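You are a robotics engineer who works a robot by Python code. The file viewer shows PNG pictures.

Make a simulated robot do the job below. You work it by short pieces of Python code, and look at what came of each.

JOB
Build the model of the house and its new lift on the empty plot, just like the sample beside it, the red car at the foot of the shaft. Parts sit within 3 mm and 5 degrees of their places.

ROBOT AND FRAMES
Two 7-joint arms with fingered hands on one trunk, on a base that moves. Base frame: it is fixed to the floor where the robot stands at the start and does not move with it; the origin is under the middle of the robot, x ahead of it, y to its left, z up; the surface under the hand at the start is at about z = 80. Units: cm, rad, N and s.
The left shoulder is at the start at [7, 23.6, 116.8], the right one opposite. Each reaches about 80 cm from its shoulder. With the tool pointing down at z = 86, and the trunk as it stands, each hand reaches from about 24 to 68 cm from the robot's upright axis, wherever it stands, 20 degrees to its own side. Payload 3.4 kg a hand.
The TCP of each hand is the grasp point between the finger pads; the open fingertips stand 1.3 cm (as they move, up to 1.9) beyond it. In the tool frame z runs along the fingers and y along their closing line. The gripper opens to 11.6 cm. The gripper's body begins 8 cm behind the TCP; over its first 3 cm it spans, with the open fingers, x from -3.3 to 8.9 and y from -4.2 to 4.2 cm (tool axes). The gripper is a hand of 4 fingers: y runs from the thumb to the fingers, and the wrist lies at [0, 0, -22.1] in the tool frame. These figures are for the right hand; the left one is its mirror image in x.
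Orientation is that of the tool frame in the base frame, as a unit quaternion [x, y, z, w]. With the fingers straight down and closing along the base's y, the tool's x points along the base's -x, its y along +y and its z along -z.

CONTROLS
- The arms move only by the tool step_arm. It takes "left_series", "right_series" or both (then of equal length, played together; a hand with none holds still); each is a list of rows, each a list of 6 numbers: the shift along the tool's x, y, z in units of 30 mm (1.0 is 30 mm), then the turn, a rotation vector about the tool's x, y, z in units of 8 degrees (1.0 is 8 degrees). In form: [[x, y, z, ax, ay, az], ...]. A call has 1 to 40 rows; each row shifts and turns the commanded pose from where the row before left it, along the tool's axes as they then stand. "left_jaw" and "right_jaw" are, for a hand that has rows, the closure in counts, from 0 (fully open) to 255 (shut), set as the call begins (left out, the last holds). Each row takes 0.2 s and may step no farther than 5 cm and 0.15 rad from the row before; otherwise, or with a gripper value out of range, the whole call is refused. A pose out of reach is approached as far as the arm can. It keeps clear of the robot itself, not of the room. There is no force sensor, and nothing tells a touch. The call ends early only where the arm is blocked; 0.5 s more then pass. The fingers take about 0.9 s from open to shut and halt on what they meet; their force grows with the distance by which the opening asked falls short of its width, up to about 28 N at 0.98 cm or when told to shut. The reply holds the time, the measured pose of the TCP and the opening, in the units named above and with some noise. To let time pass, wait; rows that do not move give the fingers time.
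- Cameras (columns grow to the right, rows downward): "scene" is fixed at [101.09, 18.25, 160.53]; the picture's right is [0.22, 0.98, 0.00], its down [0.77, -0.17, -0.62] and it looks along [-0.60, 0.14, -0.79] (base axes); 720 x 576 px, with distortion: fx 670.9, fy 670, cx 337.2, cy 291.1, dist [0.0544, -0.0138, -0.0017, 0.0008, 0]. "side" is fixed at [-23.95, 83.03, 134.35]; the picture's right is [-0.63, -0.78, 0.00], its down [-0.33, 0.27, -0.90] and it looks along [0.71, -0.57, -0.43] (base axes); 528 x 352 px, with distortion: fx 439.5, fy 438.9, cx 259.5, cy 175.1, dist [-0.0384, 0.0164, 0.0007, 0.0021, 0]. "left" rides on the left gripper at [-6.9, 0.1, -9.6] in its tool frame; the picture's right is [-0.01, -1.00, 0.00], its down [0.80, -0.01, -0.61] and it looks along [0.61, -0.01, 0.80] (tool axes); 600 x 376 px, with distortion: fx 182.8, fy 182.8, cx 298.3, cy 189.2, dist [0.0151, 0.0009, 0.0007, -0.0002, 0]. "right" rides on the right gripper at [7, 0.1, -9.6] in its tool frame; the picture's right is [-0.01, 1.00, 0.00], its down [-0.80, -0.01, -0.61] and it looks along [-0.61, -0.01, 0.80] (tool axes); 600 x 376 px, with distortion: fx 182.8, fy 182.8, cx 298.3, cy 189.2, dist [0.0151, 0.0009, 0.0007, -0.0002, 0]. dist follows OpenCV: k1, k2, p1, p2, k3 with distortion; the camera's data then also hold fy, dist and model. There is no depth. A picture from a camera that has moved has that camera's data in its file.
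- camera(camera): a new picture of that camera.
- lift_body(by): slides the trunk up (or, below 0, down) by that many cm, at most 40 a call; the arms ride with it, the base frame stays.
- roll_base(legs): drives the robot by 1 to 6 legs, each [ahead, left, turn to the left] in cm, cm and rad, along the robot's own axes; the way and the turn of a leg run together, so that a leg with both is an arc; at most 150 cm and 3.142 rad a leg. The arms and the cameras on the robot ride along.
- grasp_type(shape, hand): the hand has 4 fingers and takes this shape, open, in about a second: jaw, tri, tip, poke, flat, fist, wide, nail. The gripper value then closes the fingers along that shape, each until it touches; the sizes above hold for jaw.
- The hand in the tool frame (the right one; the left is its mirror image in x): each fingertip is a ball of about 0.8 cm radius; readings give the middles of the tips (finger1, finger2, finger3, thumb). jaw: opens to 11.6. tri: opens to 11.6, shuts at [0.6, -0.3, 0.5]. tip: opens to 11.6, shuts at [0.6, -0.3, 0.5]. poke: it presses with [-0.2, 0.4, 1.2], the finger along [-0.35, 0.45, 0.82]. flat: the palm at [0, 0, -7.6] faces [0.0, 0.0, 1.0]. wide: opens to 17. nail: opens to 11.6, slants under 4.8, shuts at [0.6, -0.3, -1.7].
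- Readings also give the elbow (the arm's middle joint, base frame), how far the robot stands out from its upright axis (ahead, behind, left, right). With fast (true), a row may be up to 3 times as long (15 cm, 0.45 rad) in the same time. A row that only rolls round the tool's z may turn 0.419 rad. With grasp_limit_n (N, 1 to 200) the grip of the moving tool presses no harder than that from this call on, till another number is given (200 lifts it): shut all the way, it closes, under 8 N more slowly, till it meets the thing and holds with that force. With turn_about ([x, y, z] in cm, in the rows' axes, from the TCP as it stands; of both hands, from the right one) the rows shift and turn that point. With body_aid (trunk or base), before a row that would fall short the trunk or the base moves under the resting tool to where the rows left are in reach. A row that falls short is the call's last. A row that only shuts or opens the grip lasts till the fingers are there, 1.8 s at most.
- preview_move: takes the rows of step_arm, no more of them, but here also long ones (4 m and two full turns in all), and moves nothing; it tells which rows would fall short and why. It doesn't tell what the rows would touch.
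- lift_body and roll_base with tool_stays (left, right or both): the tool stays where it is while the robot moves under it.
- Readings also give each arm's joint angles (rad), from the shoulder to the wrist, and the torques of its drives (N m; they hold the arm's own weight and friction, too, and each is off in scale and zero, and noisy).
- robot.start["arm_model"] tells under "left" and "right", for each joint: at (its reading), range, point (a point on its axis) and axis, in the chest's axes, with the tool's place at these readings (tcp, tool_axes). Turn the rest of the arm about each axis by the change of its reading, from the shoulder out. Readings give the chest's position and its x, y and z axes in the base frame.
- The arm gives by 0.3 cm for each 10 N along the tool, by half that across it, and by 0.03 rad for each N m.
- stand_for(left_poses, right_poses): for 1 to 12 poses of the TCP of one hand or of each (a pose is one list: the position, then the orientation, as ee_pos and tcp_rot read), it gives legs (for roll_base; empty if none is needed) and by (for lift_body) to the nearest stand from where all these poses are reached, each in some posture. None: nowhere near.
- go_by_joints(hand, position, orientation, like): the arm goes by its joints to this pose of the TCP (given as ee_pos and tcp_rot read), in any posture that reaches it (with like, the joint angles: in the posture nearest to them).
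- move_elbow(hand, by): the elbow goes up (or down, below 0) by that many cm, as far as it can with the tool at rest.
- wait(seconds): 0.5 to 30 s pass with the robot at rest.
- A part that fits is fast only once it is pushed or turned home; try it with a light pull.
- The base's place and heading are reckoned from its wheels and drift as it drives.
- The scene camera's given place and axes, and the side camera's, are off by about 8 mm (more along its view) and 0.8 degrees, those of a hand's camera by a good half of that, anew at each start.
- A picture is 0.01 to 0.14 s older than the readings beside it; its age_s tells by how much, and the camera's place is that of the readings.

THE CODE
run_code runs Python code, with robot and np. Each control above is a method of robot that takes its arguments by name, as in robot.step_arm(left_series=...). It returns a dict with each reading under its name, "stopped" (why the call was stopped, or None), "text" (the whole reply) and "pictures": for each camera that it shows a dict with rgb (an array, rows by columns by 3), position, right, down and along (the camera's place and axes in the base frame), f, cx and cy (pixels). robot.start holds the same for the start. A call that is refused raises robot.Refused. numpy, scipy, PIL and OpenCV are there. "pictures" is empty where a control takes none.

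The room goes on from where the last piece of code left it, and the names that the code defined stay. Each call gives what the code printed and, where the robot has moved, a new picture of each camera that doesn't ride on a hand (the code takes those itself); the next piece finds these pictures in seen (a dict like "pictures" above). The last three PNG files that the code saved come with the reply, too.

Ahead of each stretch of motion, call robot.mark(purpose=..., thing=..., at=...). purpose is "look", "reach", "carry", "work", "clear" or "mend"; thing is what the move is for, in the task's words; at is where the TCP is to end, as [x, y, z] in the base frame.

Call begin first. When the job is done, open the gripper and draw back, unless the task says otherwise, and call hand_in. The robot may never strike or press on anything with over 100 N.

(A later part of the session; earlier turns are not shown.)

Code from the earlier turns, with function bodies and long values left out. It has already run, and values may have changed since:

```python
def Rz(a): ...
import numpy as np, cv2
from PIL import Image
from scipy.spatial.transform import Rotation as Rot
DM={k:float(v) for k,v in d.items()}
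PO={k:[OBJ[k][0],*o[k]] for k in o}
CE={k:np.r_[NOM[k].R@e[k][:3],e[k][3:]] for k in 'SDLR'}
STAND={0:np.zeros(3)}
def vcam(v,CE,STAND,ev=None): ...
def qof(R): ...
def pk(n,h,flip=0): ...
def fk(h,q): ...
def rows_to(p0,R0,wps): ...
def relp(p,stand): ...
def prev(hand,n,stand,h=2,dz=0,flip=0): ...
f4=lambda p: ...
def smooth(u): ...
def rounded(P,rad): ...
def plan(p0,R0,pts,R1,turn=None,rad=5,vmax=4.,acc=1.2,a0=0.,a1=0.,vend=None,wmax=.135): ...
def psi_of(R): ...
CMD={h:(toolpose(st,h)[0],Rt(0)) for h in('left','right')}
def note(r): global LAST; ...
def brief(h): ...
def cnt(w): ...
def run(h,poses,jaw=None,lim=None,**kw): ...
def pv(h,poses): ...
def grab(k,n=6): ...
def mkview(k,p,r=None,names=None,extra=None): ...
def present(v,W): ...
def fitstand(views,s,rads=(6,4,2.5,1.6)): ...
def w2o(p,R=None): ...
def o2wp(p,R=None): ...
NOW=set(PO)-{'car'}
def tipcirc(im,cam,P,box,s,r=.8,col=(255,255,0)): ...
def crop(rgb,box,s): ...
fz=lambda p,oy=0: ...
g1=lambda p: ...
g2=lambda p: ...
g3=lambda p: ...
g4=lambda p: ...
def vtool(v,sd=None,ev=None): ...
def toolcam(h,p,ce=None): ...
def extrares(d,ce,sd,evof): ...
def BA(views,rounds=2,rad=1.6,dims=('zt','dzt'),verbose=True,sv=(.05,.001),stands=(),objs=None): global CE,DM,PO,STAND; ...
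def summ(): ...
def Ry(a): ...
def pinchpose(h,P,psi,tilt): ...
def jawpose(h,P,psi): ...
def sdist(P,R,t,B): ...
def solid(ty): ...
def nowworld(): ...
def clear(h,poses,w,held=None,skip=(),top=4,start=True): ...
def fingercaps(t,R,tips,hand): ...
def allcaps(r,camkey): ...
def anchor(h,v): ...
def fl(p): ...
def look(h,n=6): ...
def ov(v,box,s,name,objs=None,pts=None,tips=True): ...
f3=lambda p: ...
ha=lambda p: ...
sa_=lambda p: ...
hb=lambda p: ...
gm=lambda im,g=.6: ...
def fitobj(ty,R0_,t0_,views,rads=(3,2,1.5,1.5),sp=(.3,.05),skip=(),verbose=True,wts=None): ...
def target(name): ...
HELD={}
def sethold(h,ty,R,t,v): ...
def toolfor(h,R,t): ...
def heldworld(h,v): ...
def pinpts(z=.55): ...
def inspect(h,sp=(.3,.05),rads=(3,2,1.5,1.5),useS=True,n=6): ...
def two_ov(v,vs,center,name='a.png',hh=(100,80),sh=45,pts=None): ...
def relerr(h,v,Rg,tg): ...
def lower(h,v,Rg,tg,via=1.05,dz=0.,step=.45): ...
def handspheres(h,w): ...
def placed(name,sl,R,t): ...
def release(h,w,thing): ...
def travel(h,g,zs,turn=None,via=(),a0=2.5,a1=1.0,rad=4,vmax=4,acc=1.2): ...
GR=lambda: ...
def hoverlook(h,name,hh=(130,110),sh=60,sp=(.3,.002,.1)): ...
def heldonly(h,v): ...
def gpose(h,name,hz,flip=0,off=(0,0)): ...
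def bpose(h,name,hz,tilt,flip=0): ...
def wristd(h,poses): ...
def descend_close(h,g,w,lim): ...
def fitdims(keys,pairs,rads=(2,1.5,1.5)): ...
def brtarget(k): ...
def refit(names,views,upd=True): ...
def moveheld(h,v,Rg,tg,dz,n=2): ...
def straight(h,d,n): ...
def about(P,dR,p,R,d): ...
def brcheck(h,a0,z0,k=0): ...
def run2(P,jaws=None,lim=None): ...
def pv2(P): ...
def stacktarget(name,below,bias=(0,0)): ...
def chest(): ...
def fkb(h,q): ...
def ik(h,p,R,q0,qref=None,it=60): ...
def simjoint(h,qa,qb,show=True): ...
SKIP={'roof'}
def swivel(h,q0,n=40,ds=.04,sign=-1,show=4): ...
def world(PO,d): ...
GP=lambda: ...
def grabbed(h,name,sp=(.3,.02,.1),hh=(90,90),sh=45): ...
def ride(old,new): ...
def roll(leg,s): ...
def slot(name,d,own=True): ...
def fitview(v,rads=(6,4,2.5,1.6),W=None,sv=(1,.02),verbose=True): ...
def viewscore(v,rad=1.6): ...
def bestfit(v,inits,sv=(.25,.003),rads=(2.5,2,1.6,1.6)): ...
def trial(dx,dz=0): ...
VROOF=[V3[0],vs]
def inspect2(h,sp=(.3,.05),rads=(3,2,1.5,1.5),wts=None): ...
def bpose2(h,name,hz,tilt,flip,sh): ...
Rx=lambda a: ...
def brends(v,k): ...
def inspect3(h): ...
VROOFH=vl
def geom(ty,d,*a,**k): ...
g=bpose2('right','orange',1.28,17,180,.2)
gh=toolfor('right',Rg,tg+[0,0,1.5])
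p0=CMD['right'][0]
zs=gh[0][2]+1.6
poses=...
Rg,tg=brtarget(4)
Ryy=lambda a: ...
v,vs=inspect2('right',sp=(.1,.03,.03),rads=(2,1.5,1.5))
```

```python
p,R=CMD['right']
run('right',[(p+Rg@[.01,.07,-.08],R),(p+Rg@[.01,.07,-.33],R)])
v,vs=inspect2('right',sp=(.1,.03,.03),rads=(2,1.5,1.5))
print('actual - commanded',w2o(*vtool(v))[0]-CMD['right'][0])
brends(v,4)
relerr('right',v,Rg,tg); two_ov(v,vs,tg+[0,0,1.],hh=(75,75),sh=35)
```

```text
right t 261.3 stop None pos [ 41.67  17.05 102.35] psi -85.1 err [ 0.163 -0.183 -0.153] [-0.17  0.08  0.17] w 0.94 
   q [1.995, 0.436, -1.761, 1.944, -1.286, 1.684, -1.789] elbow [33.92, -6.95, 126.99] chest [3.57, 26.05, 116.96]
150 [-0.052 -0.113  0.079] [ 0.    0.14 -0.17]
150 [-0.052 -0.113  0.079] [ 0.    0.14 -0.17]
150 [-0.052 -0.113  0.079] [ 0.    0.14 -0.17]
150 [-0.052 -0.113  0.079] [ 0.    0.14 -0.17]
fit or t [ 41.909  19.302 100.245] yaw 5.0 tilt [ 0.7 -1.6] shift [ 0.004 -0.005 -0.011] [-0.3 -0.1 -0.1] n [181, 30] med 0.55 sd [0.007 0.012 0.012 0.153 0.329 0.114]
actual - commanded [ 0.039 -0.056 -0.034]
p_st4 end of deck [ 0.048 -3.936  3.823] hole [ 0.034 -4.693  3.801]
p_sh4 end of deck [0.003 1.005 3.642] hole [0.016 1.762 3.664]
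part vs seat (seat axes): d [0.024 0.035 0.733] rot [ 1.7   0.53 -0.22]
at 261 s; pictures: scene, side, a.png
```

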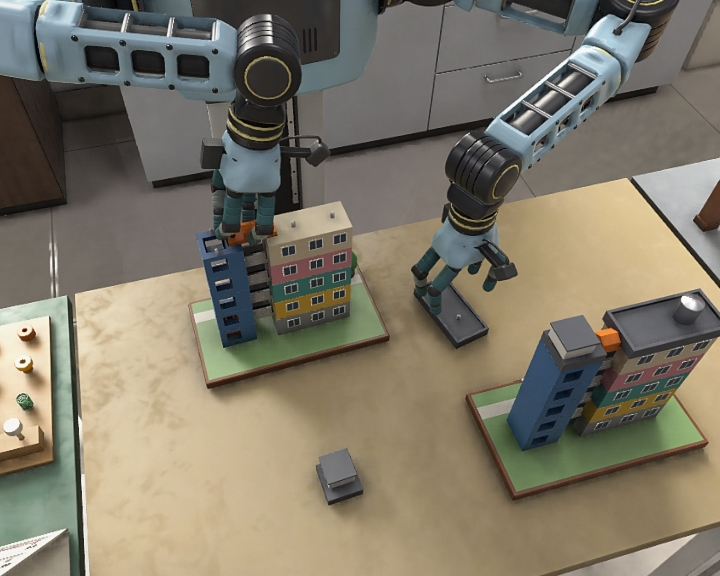

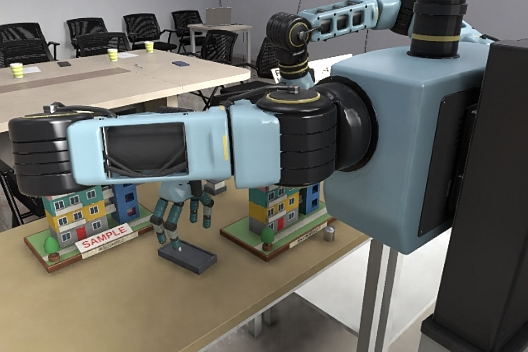

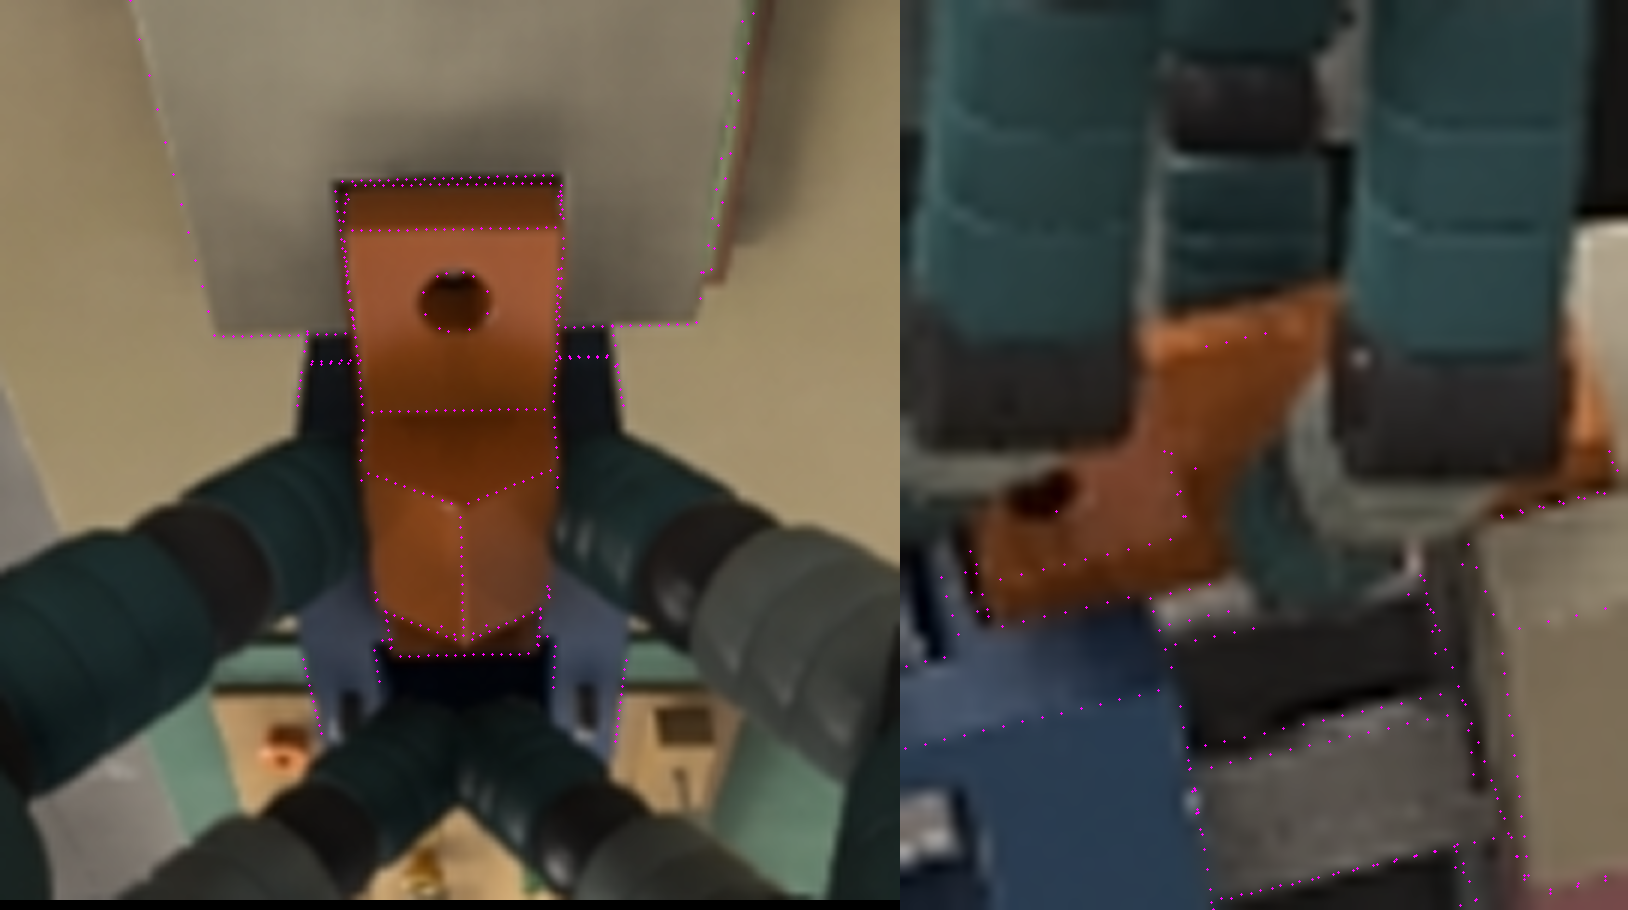

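```python
anchor('right',v)
ps=[toolfor('right',Rg@Rx(a)@Ryy(.4),tg+Rg@[-.005,y,z]) for a,y,z in[(1.7,.015,.6),(1.2,.01,.3),(.3,.01,-.02)]]
run('right',ps)
v,vs=inspect2('right',sp=(.1,.03,.03),rads=(2,1.5,1.5))
print('actual - commanded',w2o(*vtool(v))[0]-CMD['right'][0])
refit(['p_st4','p_sh4'],[v,vs],upd=False); brends(v,4)
relerr('right',v,Rg,tg); two_ov(v,vs,tg+[0,0,1.],hh=(75,75),sh=35)
```

```text
right t 262.6 stop None pos [ 41.58  16.97 101.81] psi -85.0 err [ 0.064 -0.234  0.055] [ 0.   -0.1  -0.04] w 0.94 
   q [1.986, 0.415, -1.777, 1.943, -1.302, 1.686, -1.775] elbow [34.2, -6.27, 126.92] chest [3.56, 26.05, 116.96]
128 [-0.209  0.033 -0.03 ] [ 0.04  0.07 -0.13]
128 [-0.209  0.035 -0.029] [ 0.04  0.07 -0.13]
128 [-0.209  0.033 -0.03 ] [ 0.04  0.07 -0.13]
128 [-0.21   0.031 -0.031] [ 0.05  0.07 -0.13]
fit or t [41.911 19.318 99.6  ] yaw 6.3 tilt [0.8 1.3] shift [0.012 0.021 0.073] [-1.7  0.4  1.3] n [130, 15] med 0.37 sd [0.009 0.02  0.015 0.3   0.355 0.169]
actual - commanded [0.01  0.017 0.033]
fit st t [41.172 26.259 96.507] yaw 6.2 tilt [-0.   0.1] shift [-0.     0.004 -0.005] [-0.1 -0.   0.1] n [124, 151] med 0.37 sd [0.007 0.006 0.007 0.098 0.114 0.072]
fit sh t [42.281 15.282 96.504] yaw 6.2 tilt [-0.  -0.2] shift [ 0.003  0.024 -0.008] [ 0.2 -0.   0.3] n [61, 132] med 0.49 sd [0.009 0.009 0.011 0.136 0.135 0.167]
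p_st4 end of deck [-0.016 -3.919  3.022] hole [-0.014 -4.677  3.039]
p_sh4 end of deck [0.075 1.019 3.155] hole [0.07  1.777 3.138]
part vs seat (seat axes): d [0.027 0.05  0.088] rot [-1.25  0.96  1.03]
at 263 s; pictures: scene, side, a.png
```

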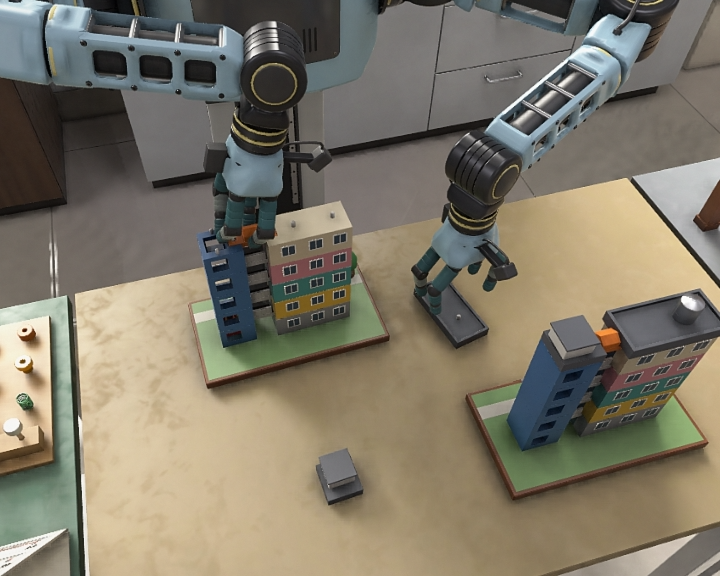

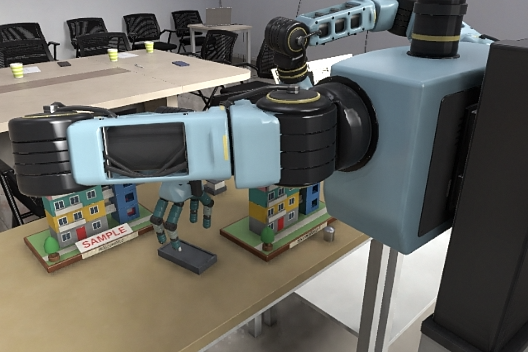

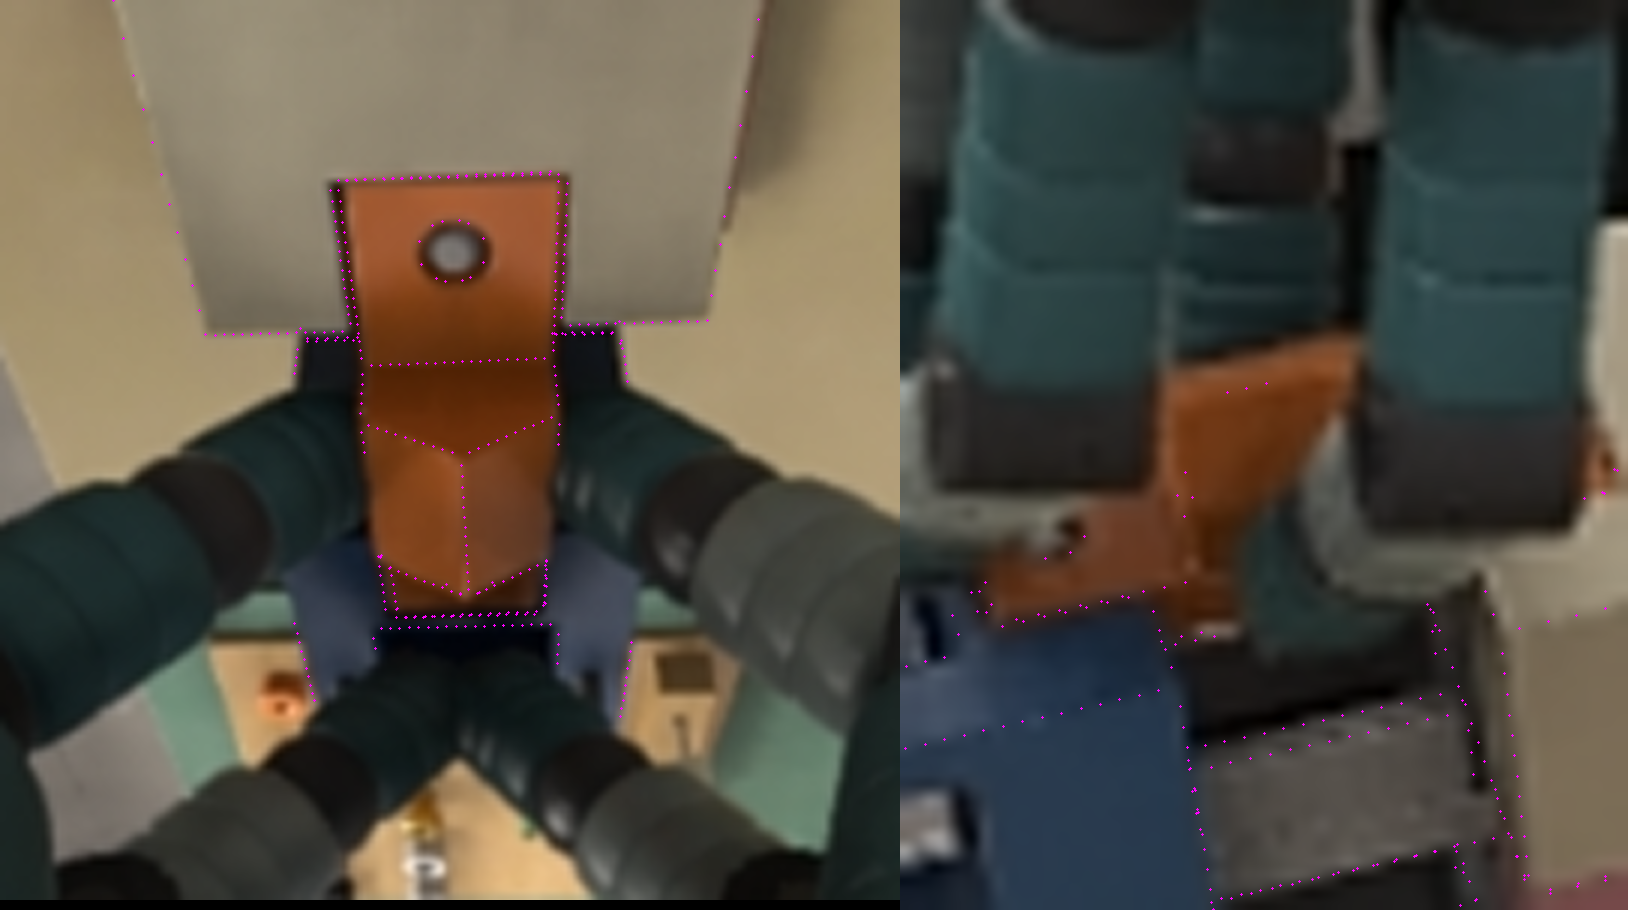

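```python
PO['p_br4']=['or',41.895,19.285,np.radians(5.35),'br4']; NOW.add('p_br4'); anchor('right',v)
release('right',3.0,'orange bridge')
def tankpose(psi=245,hz=1.8): return w2o(*pinchpose('right',[PO['tank'][1],PO['tank'][2],DM['zt']+hz],psi,0))
gt=tankpose(); ght=(gt[0]+[0,0,3.6],gt[1]); p0=CMD['right'][0]; print(gt[0])
pr=plan(*CMD['right'],[p0+[0,0,3.8],[ght[0][0],ght[0][1],p0[2]+2.5],ght[0]],ght[1],a0=3.5,a1=2,rad=3.5)
wristd('right',pr+[gt]); clear('right',pr,3.0,top=6); clear('right',pr+[gt],3.6,top=8)
pv('right',pr+plan(*ght,[gt[0]],gt[1],acc=.9)); print(np.array([np.r_[p,psi_of(R)] for p,R in pr]).round(1))
```

```text
right t 263.7 stop None pos [ 41.58  16.97 101.79] psi -85.0 err [ 0.054 -0.251  0.003] [-0.12 -0.09  0.22] w 3.02 
   q [1.986, 0.417, -1.777, 1.943, -1.302, 1.686, -1.775] elbow [34.2, -6.27, 126.92] chest [3.56, 26.05, 116.96]
[29.742 16.747 82.075]
wrist distance 24.7 .. 37.5
clear [('p_sh4', (0.31, 0)), ('p_br4', (0.4, 0)), ('p_st4', (0.7, 0)), ('tank', (1.64, 12)), ('p_br3', (2.67, 0)), ('plot', (3.03, 12))] of 13
clear [('tank', (0.32, 13)), ('p_sh4', (0.48, 0)), ('plot', (0.55, 13)), ('p_br4', (0.7, 0)), ('table', (0.7, 13)), ('p_st4', (0.71, 0)), ('p_br3', (2.84, 0)), ('p_st3', (3.04, 13))] of 14
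preview 17 rows: every row is in reach
[[  41.5   17.2  102.5  -85.3]
 [  41.1   17.2  104.3  -85.3]
 [  38.6   17.1  105.2  -86.1]
 [  35.6   17.   104.9  -89.8]
 [  32.6   16.9  104.6  -93.8]
 [  30.2   16.8  102.9  -97.8]
 [  29.7   16.7   99.9 -101.8]
 [  29.7   16.7   96.9 -105.7]
 [  29.7   16.7   93.9 -109.6]
 [  29.7   16.7   90.9 -113.4]
 [  29.7   16.7   88.3 -115.4]
 [  29.7   16.7   86.4 -115.4]
 [  29.7   16.7   85.7 -115.4]]
at 264 s; pictures: scene, side
```

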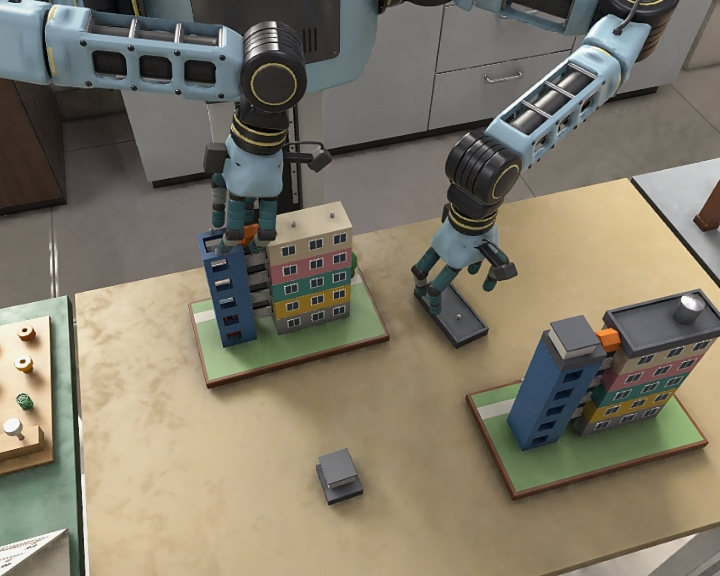

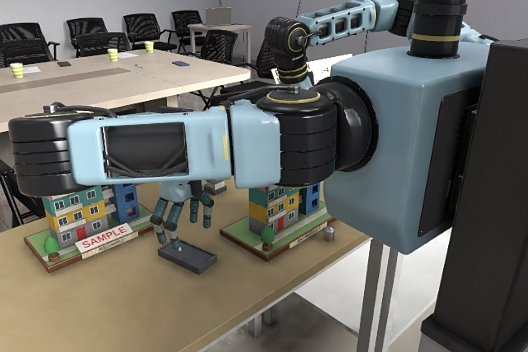

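```python
pr=plan(*CMD['right'],[p0+[0,0,3.8],[30.3,19.3,p0[2]+2.5],[30,18.8,92],ght[0]],ght[1],a0=3.5,a1=2,rad=3.5)
wristd('right',pr+[gt]); clear('right',pr[2:],3.6,top=6,start=False)
if pv('right',pr):
    robot.mark(purpose='clear',thing='orange bridge',at=fl(ght[0]))
    run('right',pr,jaw=cnt(3.6))
    vs=mkview('S',grab('S',8),names=set(NOW))
    refit(['p_st4','p_sh4','p_br4'],[vs],upd=False)
    u=vcam(vs,CE,STAND).proj([41.8,21,100])[0].round(); box=(int(u[0])-75,int(u[1])-45,int(u[0])+95,int(u[1])+45); a=ov(vs,box,10,None)
    Image.fromarray(vs['rgb']).crop(box).resize((1700,900),Image.BICUBIC).save('a.png')
    vr=look('right',8); fitview(vr,rads=(3,2,1.6,1.6),sv=(.25,.003)); anchor('right',vr); ov(vr,(0,0,600,376),3,'b.png')
```

```text
wrist distance 25.6 .. 37.6
clear [('tank', (1.81, 9)), ('p_br4', (1.87, 0)), ('p_st4', (2.56, 0)), ('plot', (2.92, 9)), ('p_st3', (3.04, 6)), ('p_sh4', (3.2, 0))] of 11
preview 13 rows: every row is in reach
right t 267.5 stop None pos [29.9  16.42 85.59] psi -115.3 err [ 0.158 -0.327 -0.085] [-0.23 -0.28  0.11] w 3.66 
   q [1.808, 0.574, -2.126, 2.426, -1.772, 1.148, -0.869] elbow [33.73, -10.66, 120.7] chest [3.57, 26.13, 116.72]
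fit st t [41.106 26.27  96.435] yaw 6.2 tilt [0.  0.1] shift [-0.066  0.015 -0.076] [-0.1  0.   0.1] n [125] med 0.24 sd [0.06  0.017 0.06  0.145 0.128 0.174]
fit sh t [42.282 15.29  96.49 ] yaw 6.1 tilt [-0.  -0.3] shift [ 0.004  0.032 -0.022] [ 0.3 -0.   0.2] n [157] med 0.32 sd [0.064 0.01  0.066 0.133 0.144 0.186]
fit or t [41.91  19.359 99.539] yaw 4.3 tilt [-0.  -0.1] shift [0.015 0.074 0.027] [ 0.1 -0.  -1. ] n [87] med 0.45 sd [0.068 0.014 0.071 0.168 0.166 0.386]
view R e [-0.341 -0.01  -0.036] [-0.32 -0.44  0.08] med px 0.26 n 518
at 267 s; pictures: scene, side, a.png, b.png
```

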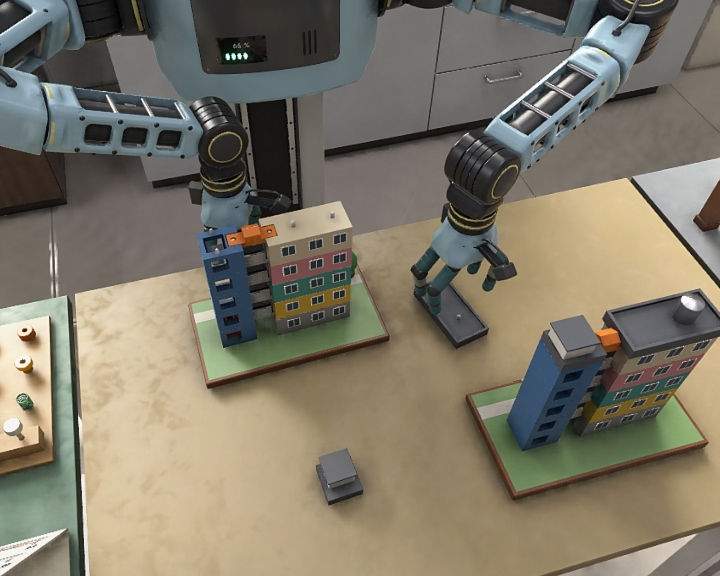

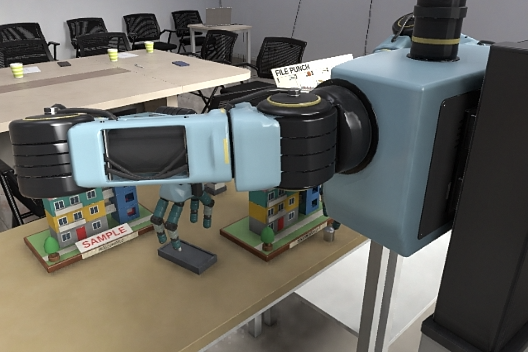

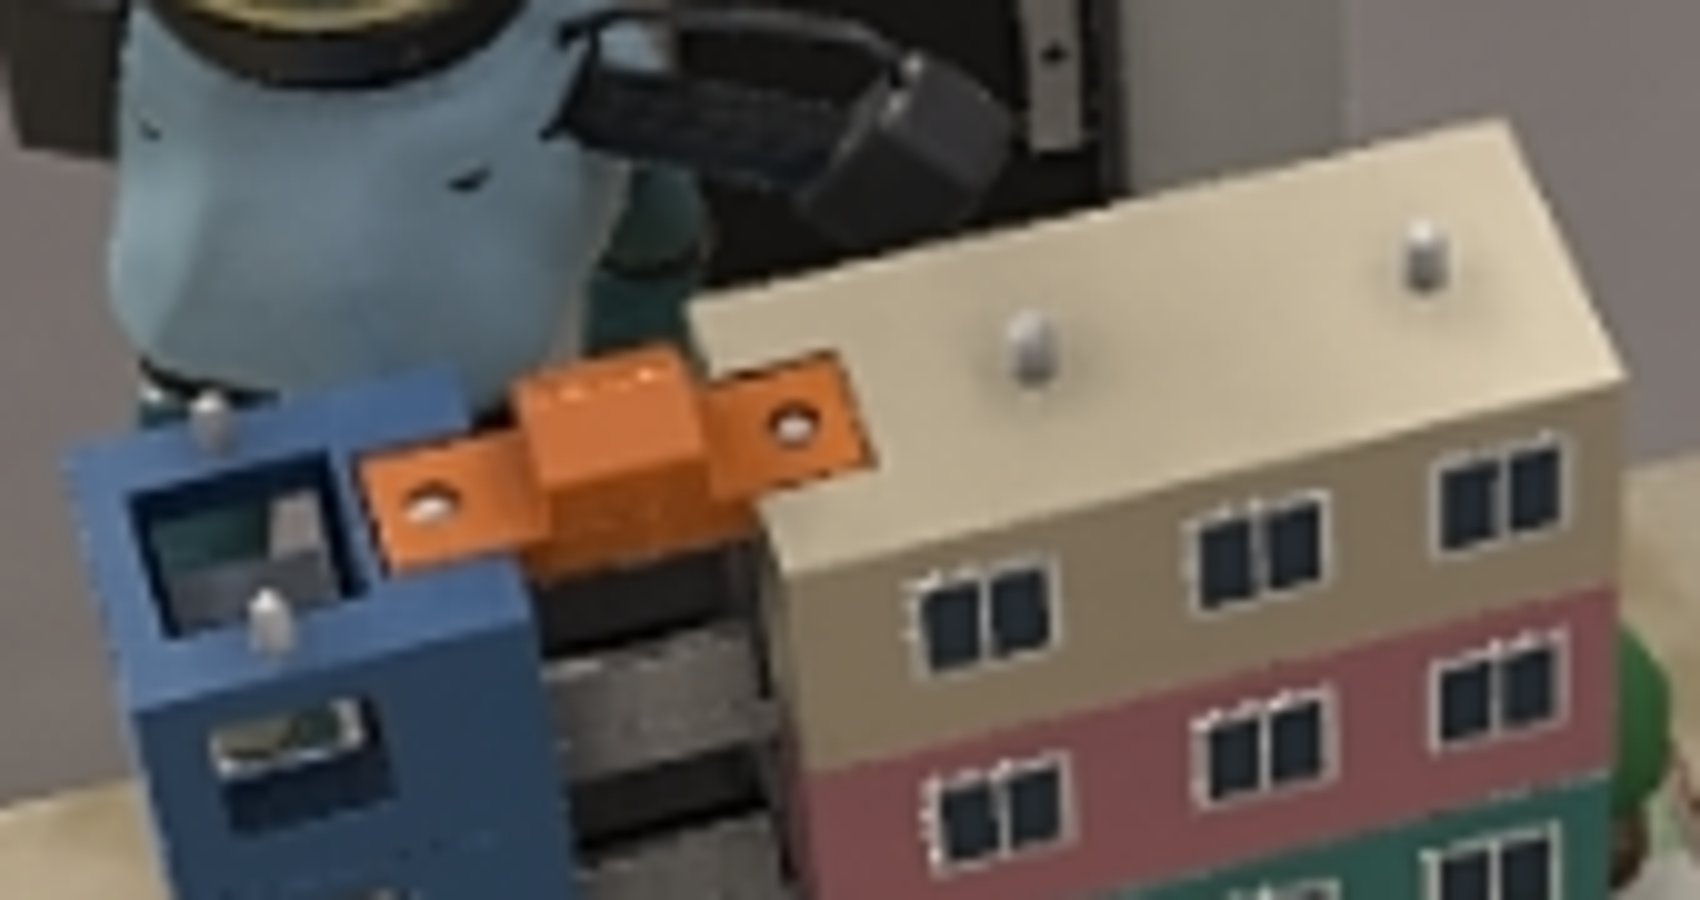

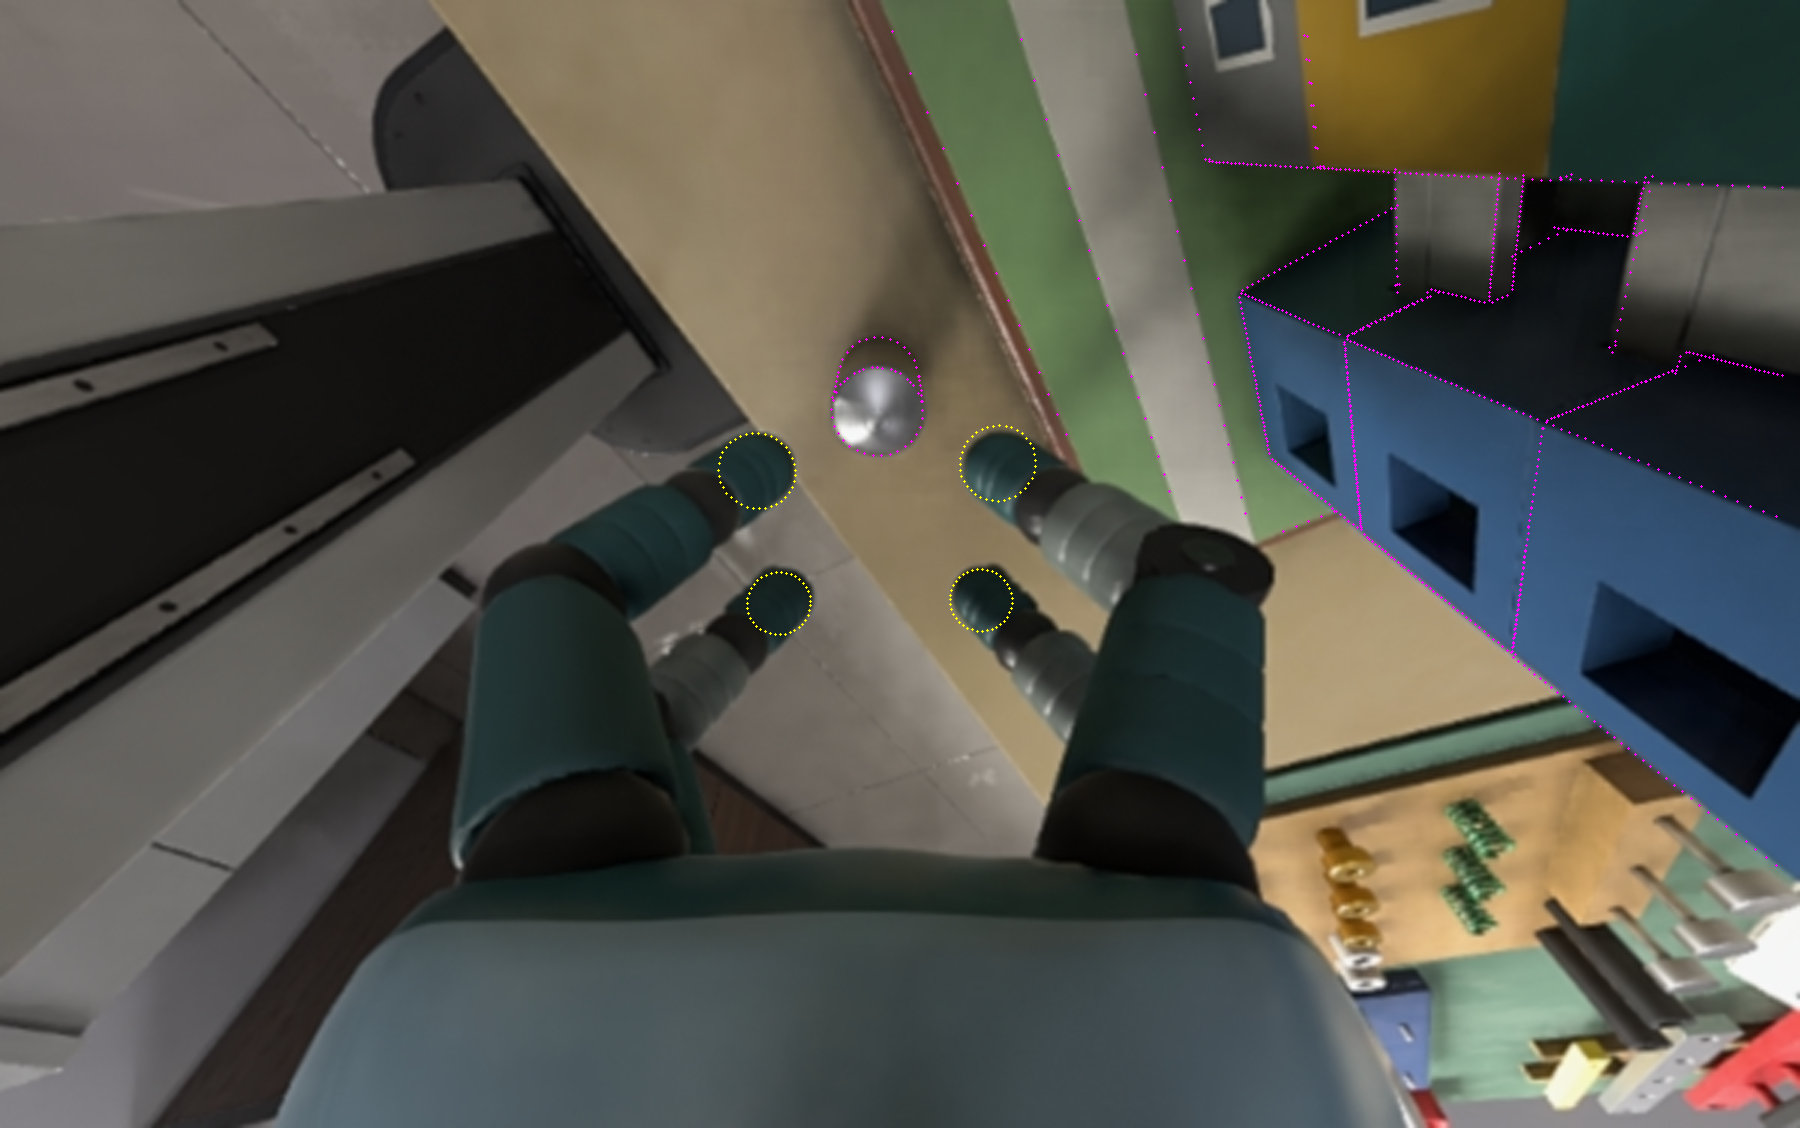

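```python
VTANK=vr; PO['p_sh4'][1:4]=[42.28,15.283,np.radians(6.05)]; PO['p_br4'][1:4]=[41.9,19.32,np.radians(5.2)]
vl=look('left',10); fitview(vl,rads=(3,2,1.6,1.6),sv=(.25,.003)); anchor('left',vl); vs=mkview('S',grab('S',12),names=set(NOW))
DM.update(FW=5.6,FL=11.55,FH=1.5,FT=.4); PO['roof'][1:4]=[44.50,47.07,np.radians(-73.5)]
fitdims(['FW','FL','FH','FT'],[(vl,'roof'),(VROOFH,'roof'),(VROOF[1],'roof'),(VROOF[0],'roof')],rads=(1.5,1.2,1.2)); print(PO['roof'])
u=vcam(vl,CE,STAND).proj([44.5,47,80.5])[0].round(); a=ov(vl,(u[0]-55,u[1]-85,u[0]+55,u[1]+65),6,None)
u=vcam(VROOF[1],CE,STAND).proj([44.5,47,80])[0].round(); c=ov(VROOF[1],(u[0]-45,u[1]-45,u[0]+45,u[1]+45),10,None)
Image.fromarray(np.hstack([a,c])).save('a.png')
W=world(PO,DM); u=vcam(vs,CE,STAND).proj(W['s_roof'][2])[0].round(); print(u); ov(vs,(u[0]-130,u[1]-50,min(720,u[0]+70),u[1]+70),9,'b.png')
```

```text
view L e [-0.256  0.048 -0.022] [ 0.11  0.14 -0.06] med px 0.23 n 305
{'FW': 5.616, 'FL': 11.579, 'FH': 1.617, 'FT': 0.377}
['roof', np.float64(44.47104171090172), np.float64(47.10554417117255), np.float64(-1.2836961394331163)]
[662. 326.]
at 267 s; pictures: a.png, b.png
```

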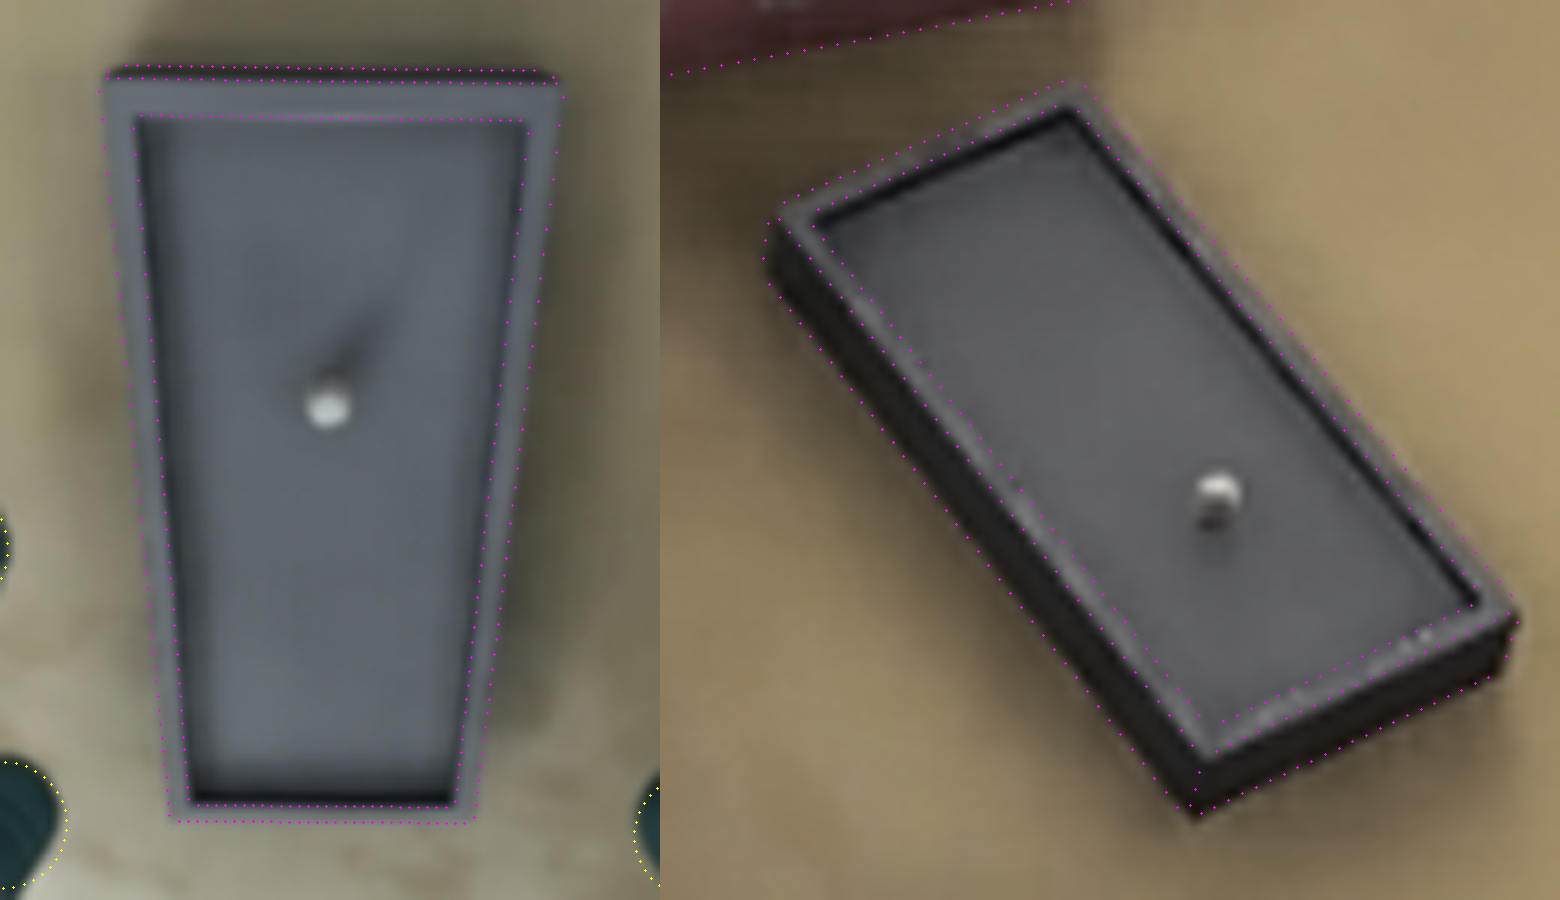

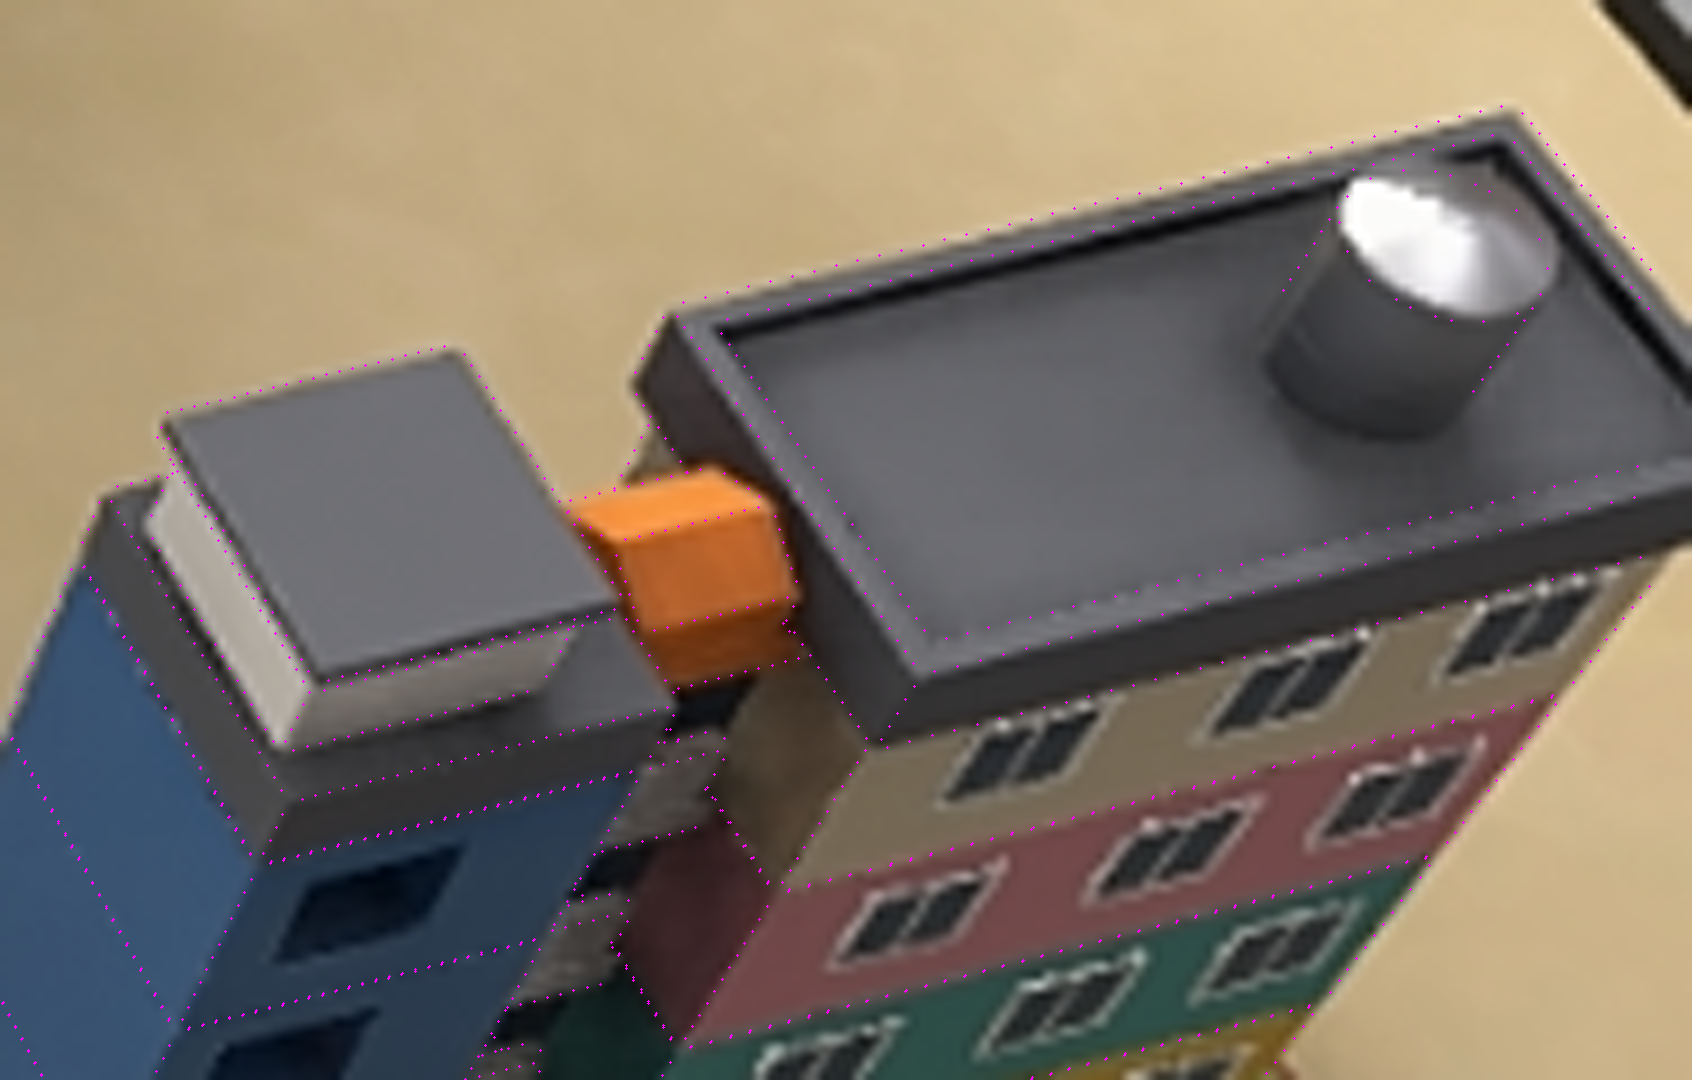

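```python
DM.update(FW=5.6,FL=11.6,FH=1.6,FT=.39); SKIP.discard('roof')
W=world(PO,DM); out={}
for k in ['s_roof','s_st4','s_st3','s_cap','s_sh4']:
    R,t=fitobj(*W[k],[vs],skip={k},sp=(.1,.001,.002),rads=(1.5,1.2,1.2),verbose=False); out[k]=W[k][1].T@(t-W[k][2]); print(k,out[k])
refit(['roof'],[vl,VROOFH,VROOF[1]])
# pin top centre from three views
W=world(PO,DM); Rr,tr=W['roof'][1:]
def blob(v,P,r=5):
    c=vcam(v,CE,STAND); u=c.proj(P)[0]; x0,y0=int(round(u[0])),int(round(u[1])); g=v['rgb'][y0-r:y0+r+1,x0-r:x0+r+1].astype(float).mean(2); w=np.clip(g-(g.max()*.6+np.median(g)*.4),0,None); yy,xx=np.mgrid[-r:r+1,-r:r+1]
    return np.array([x0+(w*xx).sum()/w.sum(),y0+(w*yy).sum()/w.sum()])
from scipy.optimize import least_squares
VV=[vl,VROOFH,VROOF[1],VROOF[2]]; obs=[blob(q,tr+Rr@[0,2,1.95],r=(5 if q is not VROOF[2] else 9)) for q in VV]; print(obs)
f=lambda x:np.concatenate([vcam(q,CE,STAND).proj(tr+Rr@x)[0]-o for q,o in zip(VV[:3],obs)])
s=least_squares(f,[0,2,1.95]); print('pin top',s.x,s.fun.round(2))
print(slot('tank',DM),slot('roof',DM),slot('cap',DM))
```

```text
s_roof [-0.055  0.077 -0.182]
s_st4 [-0.007  0.016 -0.091]
s_st3 [-0.009  0.021 -0.056]
s_cap [-0.039  0.051 -0.13 ]
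s_sh4 [-0.032  0.044 -0.047]
fit roof t [44.465 47.112 79.659] yaw -73.6 tilt [ 0.  -0.2] shift [-0.006  0.007  0.027] [ 0.2  0.  -0. ] n [228, 290, 189] med 0.46 sd [0.004 0.004 0.007 0.129 0.078 0.036]
[array([299.146, 128.117]), array([299.747, 129.105]), array([458.298, 315.   ]), array([142.373,  88.272])]
pin top [-0.002  1.942  1.93 ] [-0.12 -0.1   0.03 -0.15 -0.35 -0.34]
('tank', array([ 0. ,  5.5, 21.7])) ('roof', array([ 0. ,  3.5, 20.7])) ('cap', array([ 0. , -7.5, 20.7]))
at 267 s; pictures: none, as the robot has not moved
```

```python
PO['roof'][1:4]=[44.468,47.109,np.radians(-73.57)]
fitview(vl,rads=(2,1.6,1.6),sv=(.25,.003)); anchor('left',vl)
g=gpose('left','roof',1.22,0); clear('left',[g],7.4,start=False,top=3)
robot.mark(purpose='reach',thing='roof',at=fl(g[0]))
descend_close('left',g,None,14)
v,vs=grabbed('left','roof',hh=(110,110),sh=60)
print(HELD['left'][2],np.degrees(Rot.from_matrix(HELD['left'][1]).as_euler('xyz')).round(1))
Rg=Rz(PO['p_st4'][3]-.002); tg=np.array([PO['p_st4'][1],PO['p_st4'][2],target('roof')[2][2]])
gh=toolfor('left',Rg,tg+[0,0,2.0]); p0=CMD['left'][0]; zs=gh[0][2]+1.0; print(gh[0],psi_of(gh[1]))
poses=plan(*CMD['left'],[p0+[0,-.5,8],[42.5,42,zs],[gh[0][0],gh[0][1],zs],gh[0]],gh[1],a0=3,a1=5,rad=4,acc=1.0)
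wristd('left',poses); clear('left',poses,5.6,held=HELD['left'],start=False,top=8); pv('left',poses+[toolfor('left',Rg,tg)])
print(np.array([np.r_[p,psi_of(R)] for p,R in poses]).round(1))
```

```text
view L e [-0.236  0.066 -0.047] [ 0.04  0.16 -0.09] med px 0.22 n 520
clear [('table', (0.24, 0)), ('roof', (0.9, 0)), ('plot', (4.87, 0))] of 1
left t 268.9 stop None pos [44.24 46.65 81.61] psi 15.6 err [-0.082  0.092  0.075] [ 0.11  0.02 -0.37] w 7.42 
   q [1.424, 0.981, -1.817, 1.998, -1.812, 1.274, -0.223] elbow [27.86, 70.44, 113.0] chest [3.57, 26.13, 116.72]
left t 270.7 stop None pos [44.23 46.65 81.59] psi 15.6 err [-0.092  0.092  0.055] [ 0.24 -0.08 -0.37] w 5.0 
   q [1.424, 0.981, -1.817, 2.0, -1.812, 1.274, -0.223] elbow [27.86, 70.44, 113.0] chest [3.57, 26.14, 116.71]
[[-1.93, 3.38, 0.52], [1.93, 3.39, 0.47], [1.85, -3.34, 0.46], [-1.86, -3.21, 0.42]]
view L e [-0.11   0.055 -0.087] [ 0.05  0.07 -0.03] med px 0.23 n 196
fit roof t [44.482 47.293 79.666] yaw -73.1 tilt [-0.4  0.5] shift [0.014 0.184 0.034] [-0.5 -0.4  0.4] n [282, 99] med 0.35 sd [0.003 0.005 0.007 0.207 0.082 0.039]
[0.021 0.026 1.842] [-179.9    0.7  -90.8]
[ 40.912  25.757 104.173] 94.77511260858421
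wrist distance 33.8 .. 40.2
clear [('p_br4/part', (0.8, 17)), ('p_st4/part', (1.17, 17)), ('table/part', (1.53, 0)), ('table', (1.7, 0)), ('p_st4', (2.46, 17)), ('p_sh4/part', (3.39, 17)), ('p_br4', (3.8, 17)), ('p_br3/part', (4.72, 17))] of 19
preview 20 rows: every row is in reach
[[ 44.4  46.7  82.2  15.6]
 [ 44.4  46.6  83.9  15.6]
 [ 44.4  46.4  86.4  17.1]
 [ 44.3  46.1  88.7  22.4]
 [ 44.1  45.8  90.9  28.6]
 [ 43.9  45.3  93.1  34.9]
 [ 43.7  44.7  95.2  41.2]
 [ 43.4  44.1  97.4  47.5]
 [ 43.2  43.5  99.5  53.7]
 [ 42.9  42.9 101.7  60. ]
 [ 42.6  41.9 103.6  66.3]
 [ 42.3  40.  104.9  72.6]
 [ 42.1  37.8 105.2  78.9]
 [ 41.9  35.6 105.2  85.1]
 [ 41.7  33.3 105.2  91.3]
 [ 41.4  30.3 105.2  94.8]
 [ 41.1  27.7 105.1  94.8]
 [ 40.9  26.  104.8  94.8]
 [ 40.9  25.8 104.2  94.8]]
at 271 s; pictures: scene, side, b.png
```

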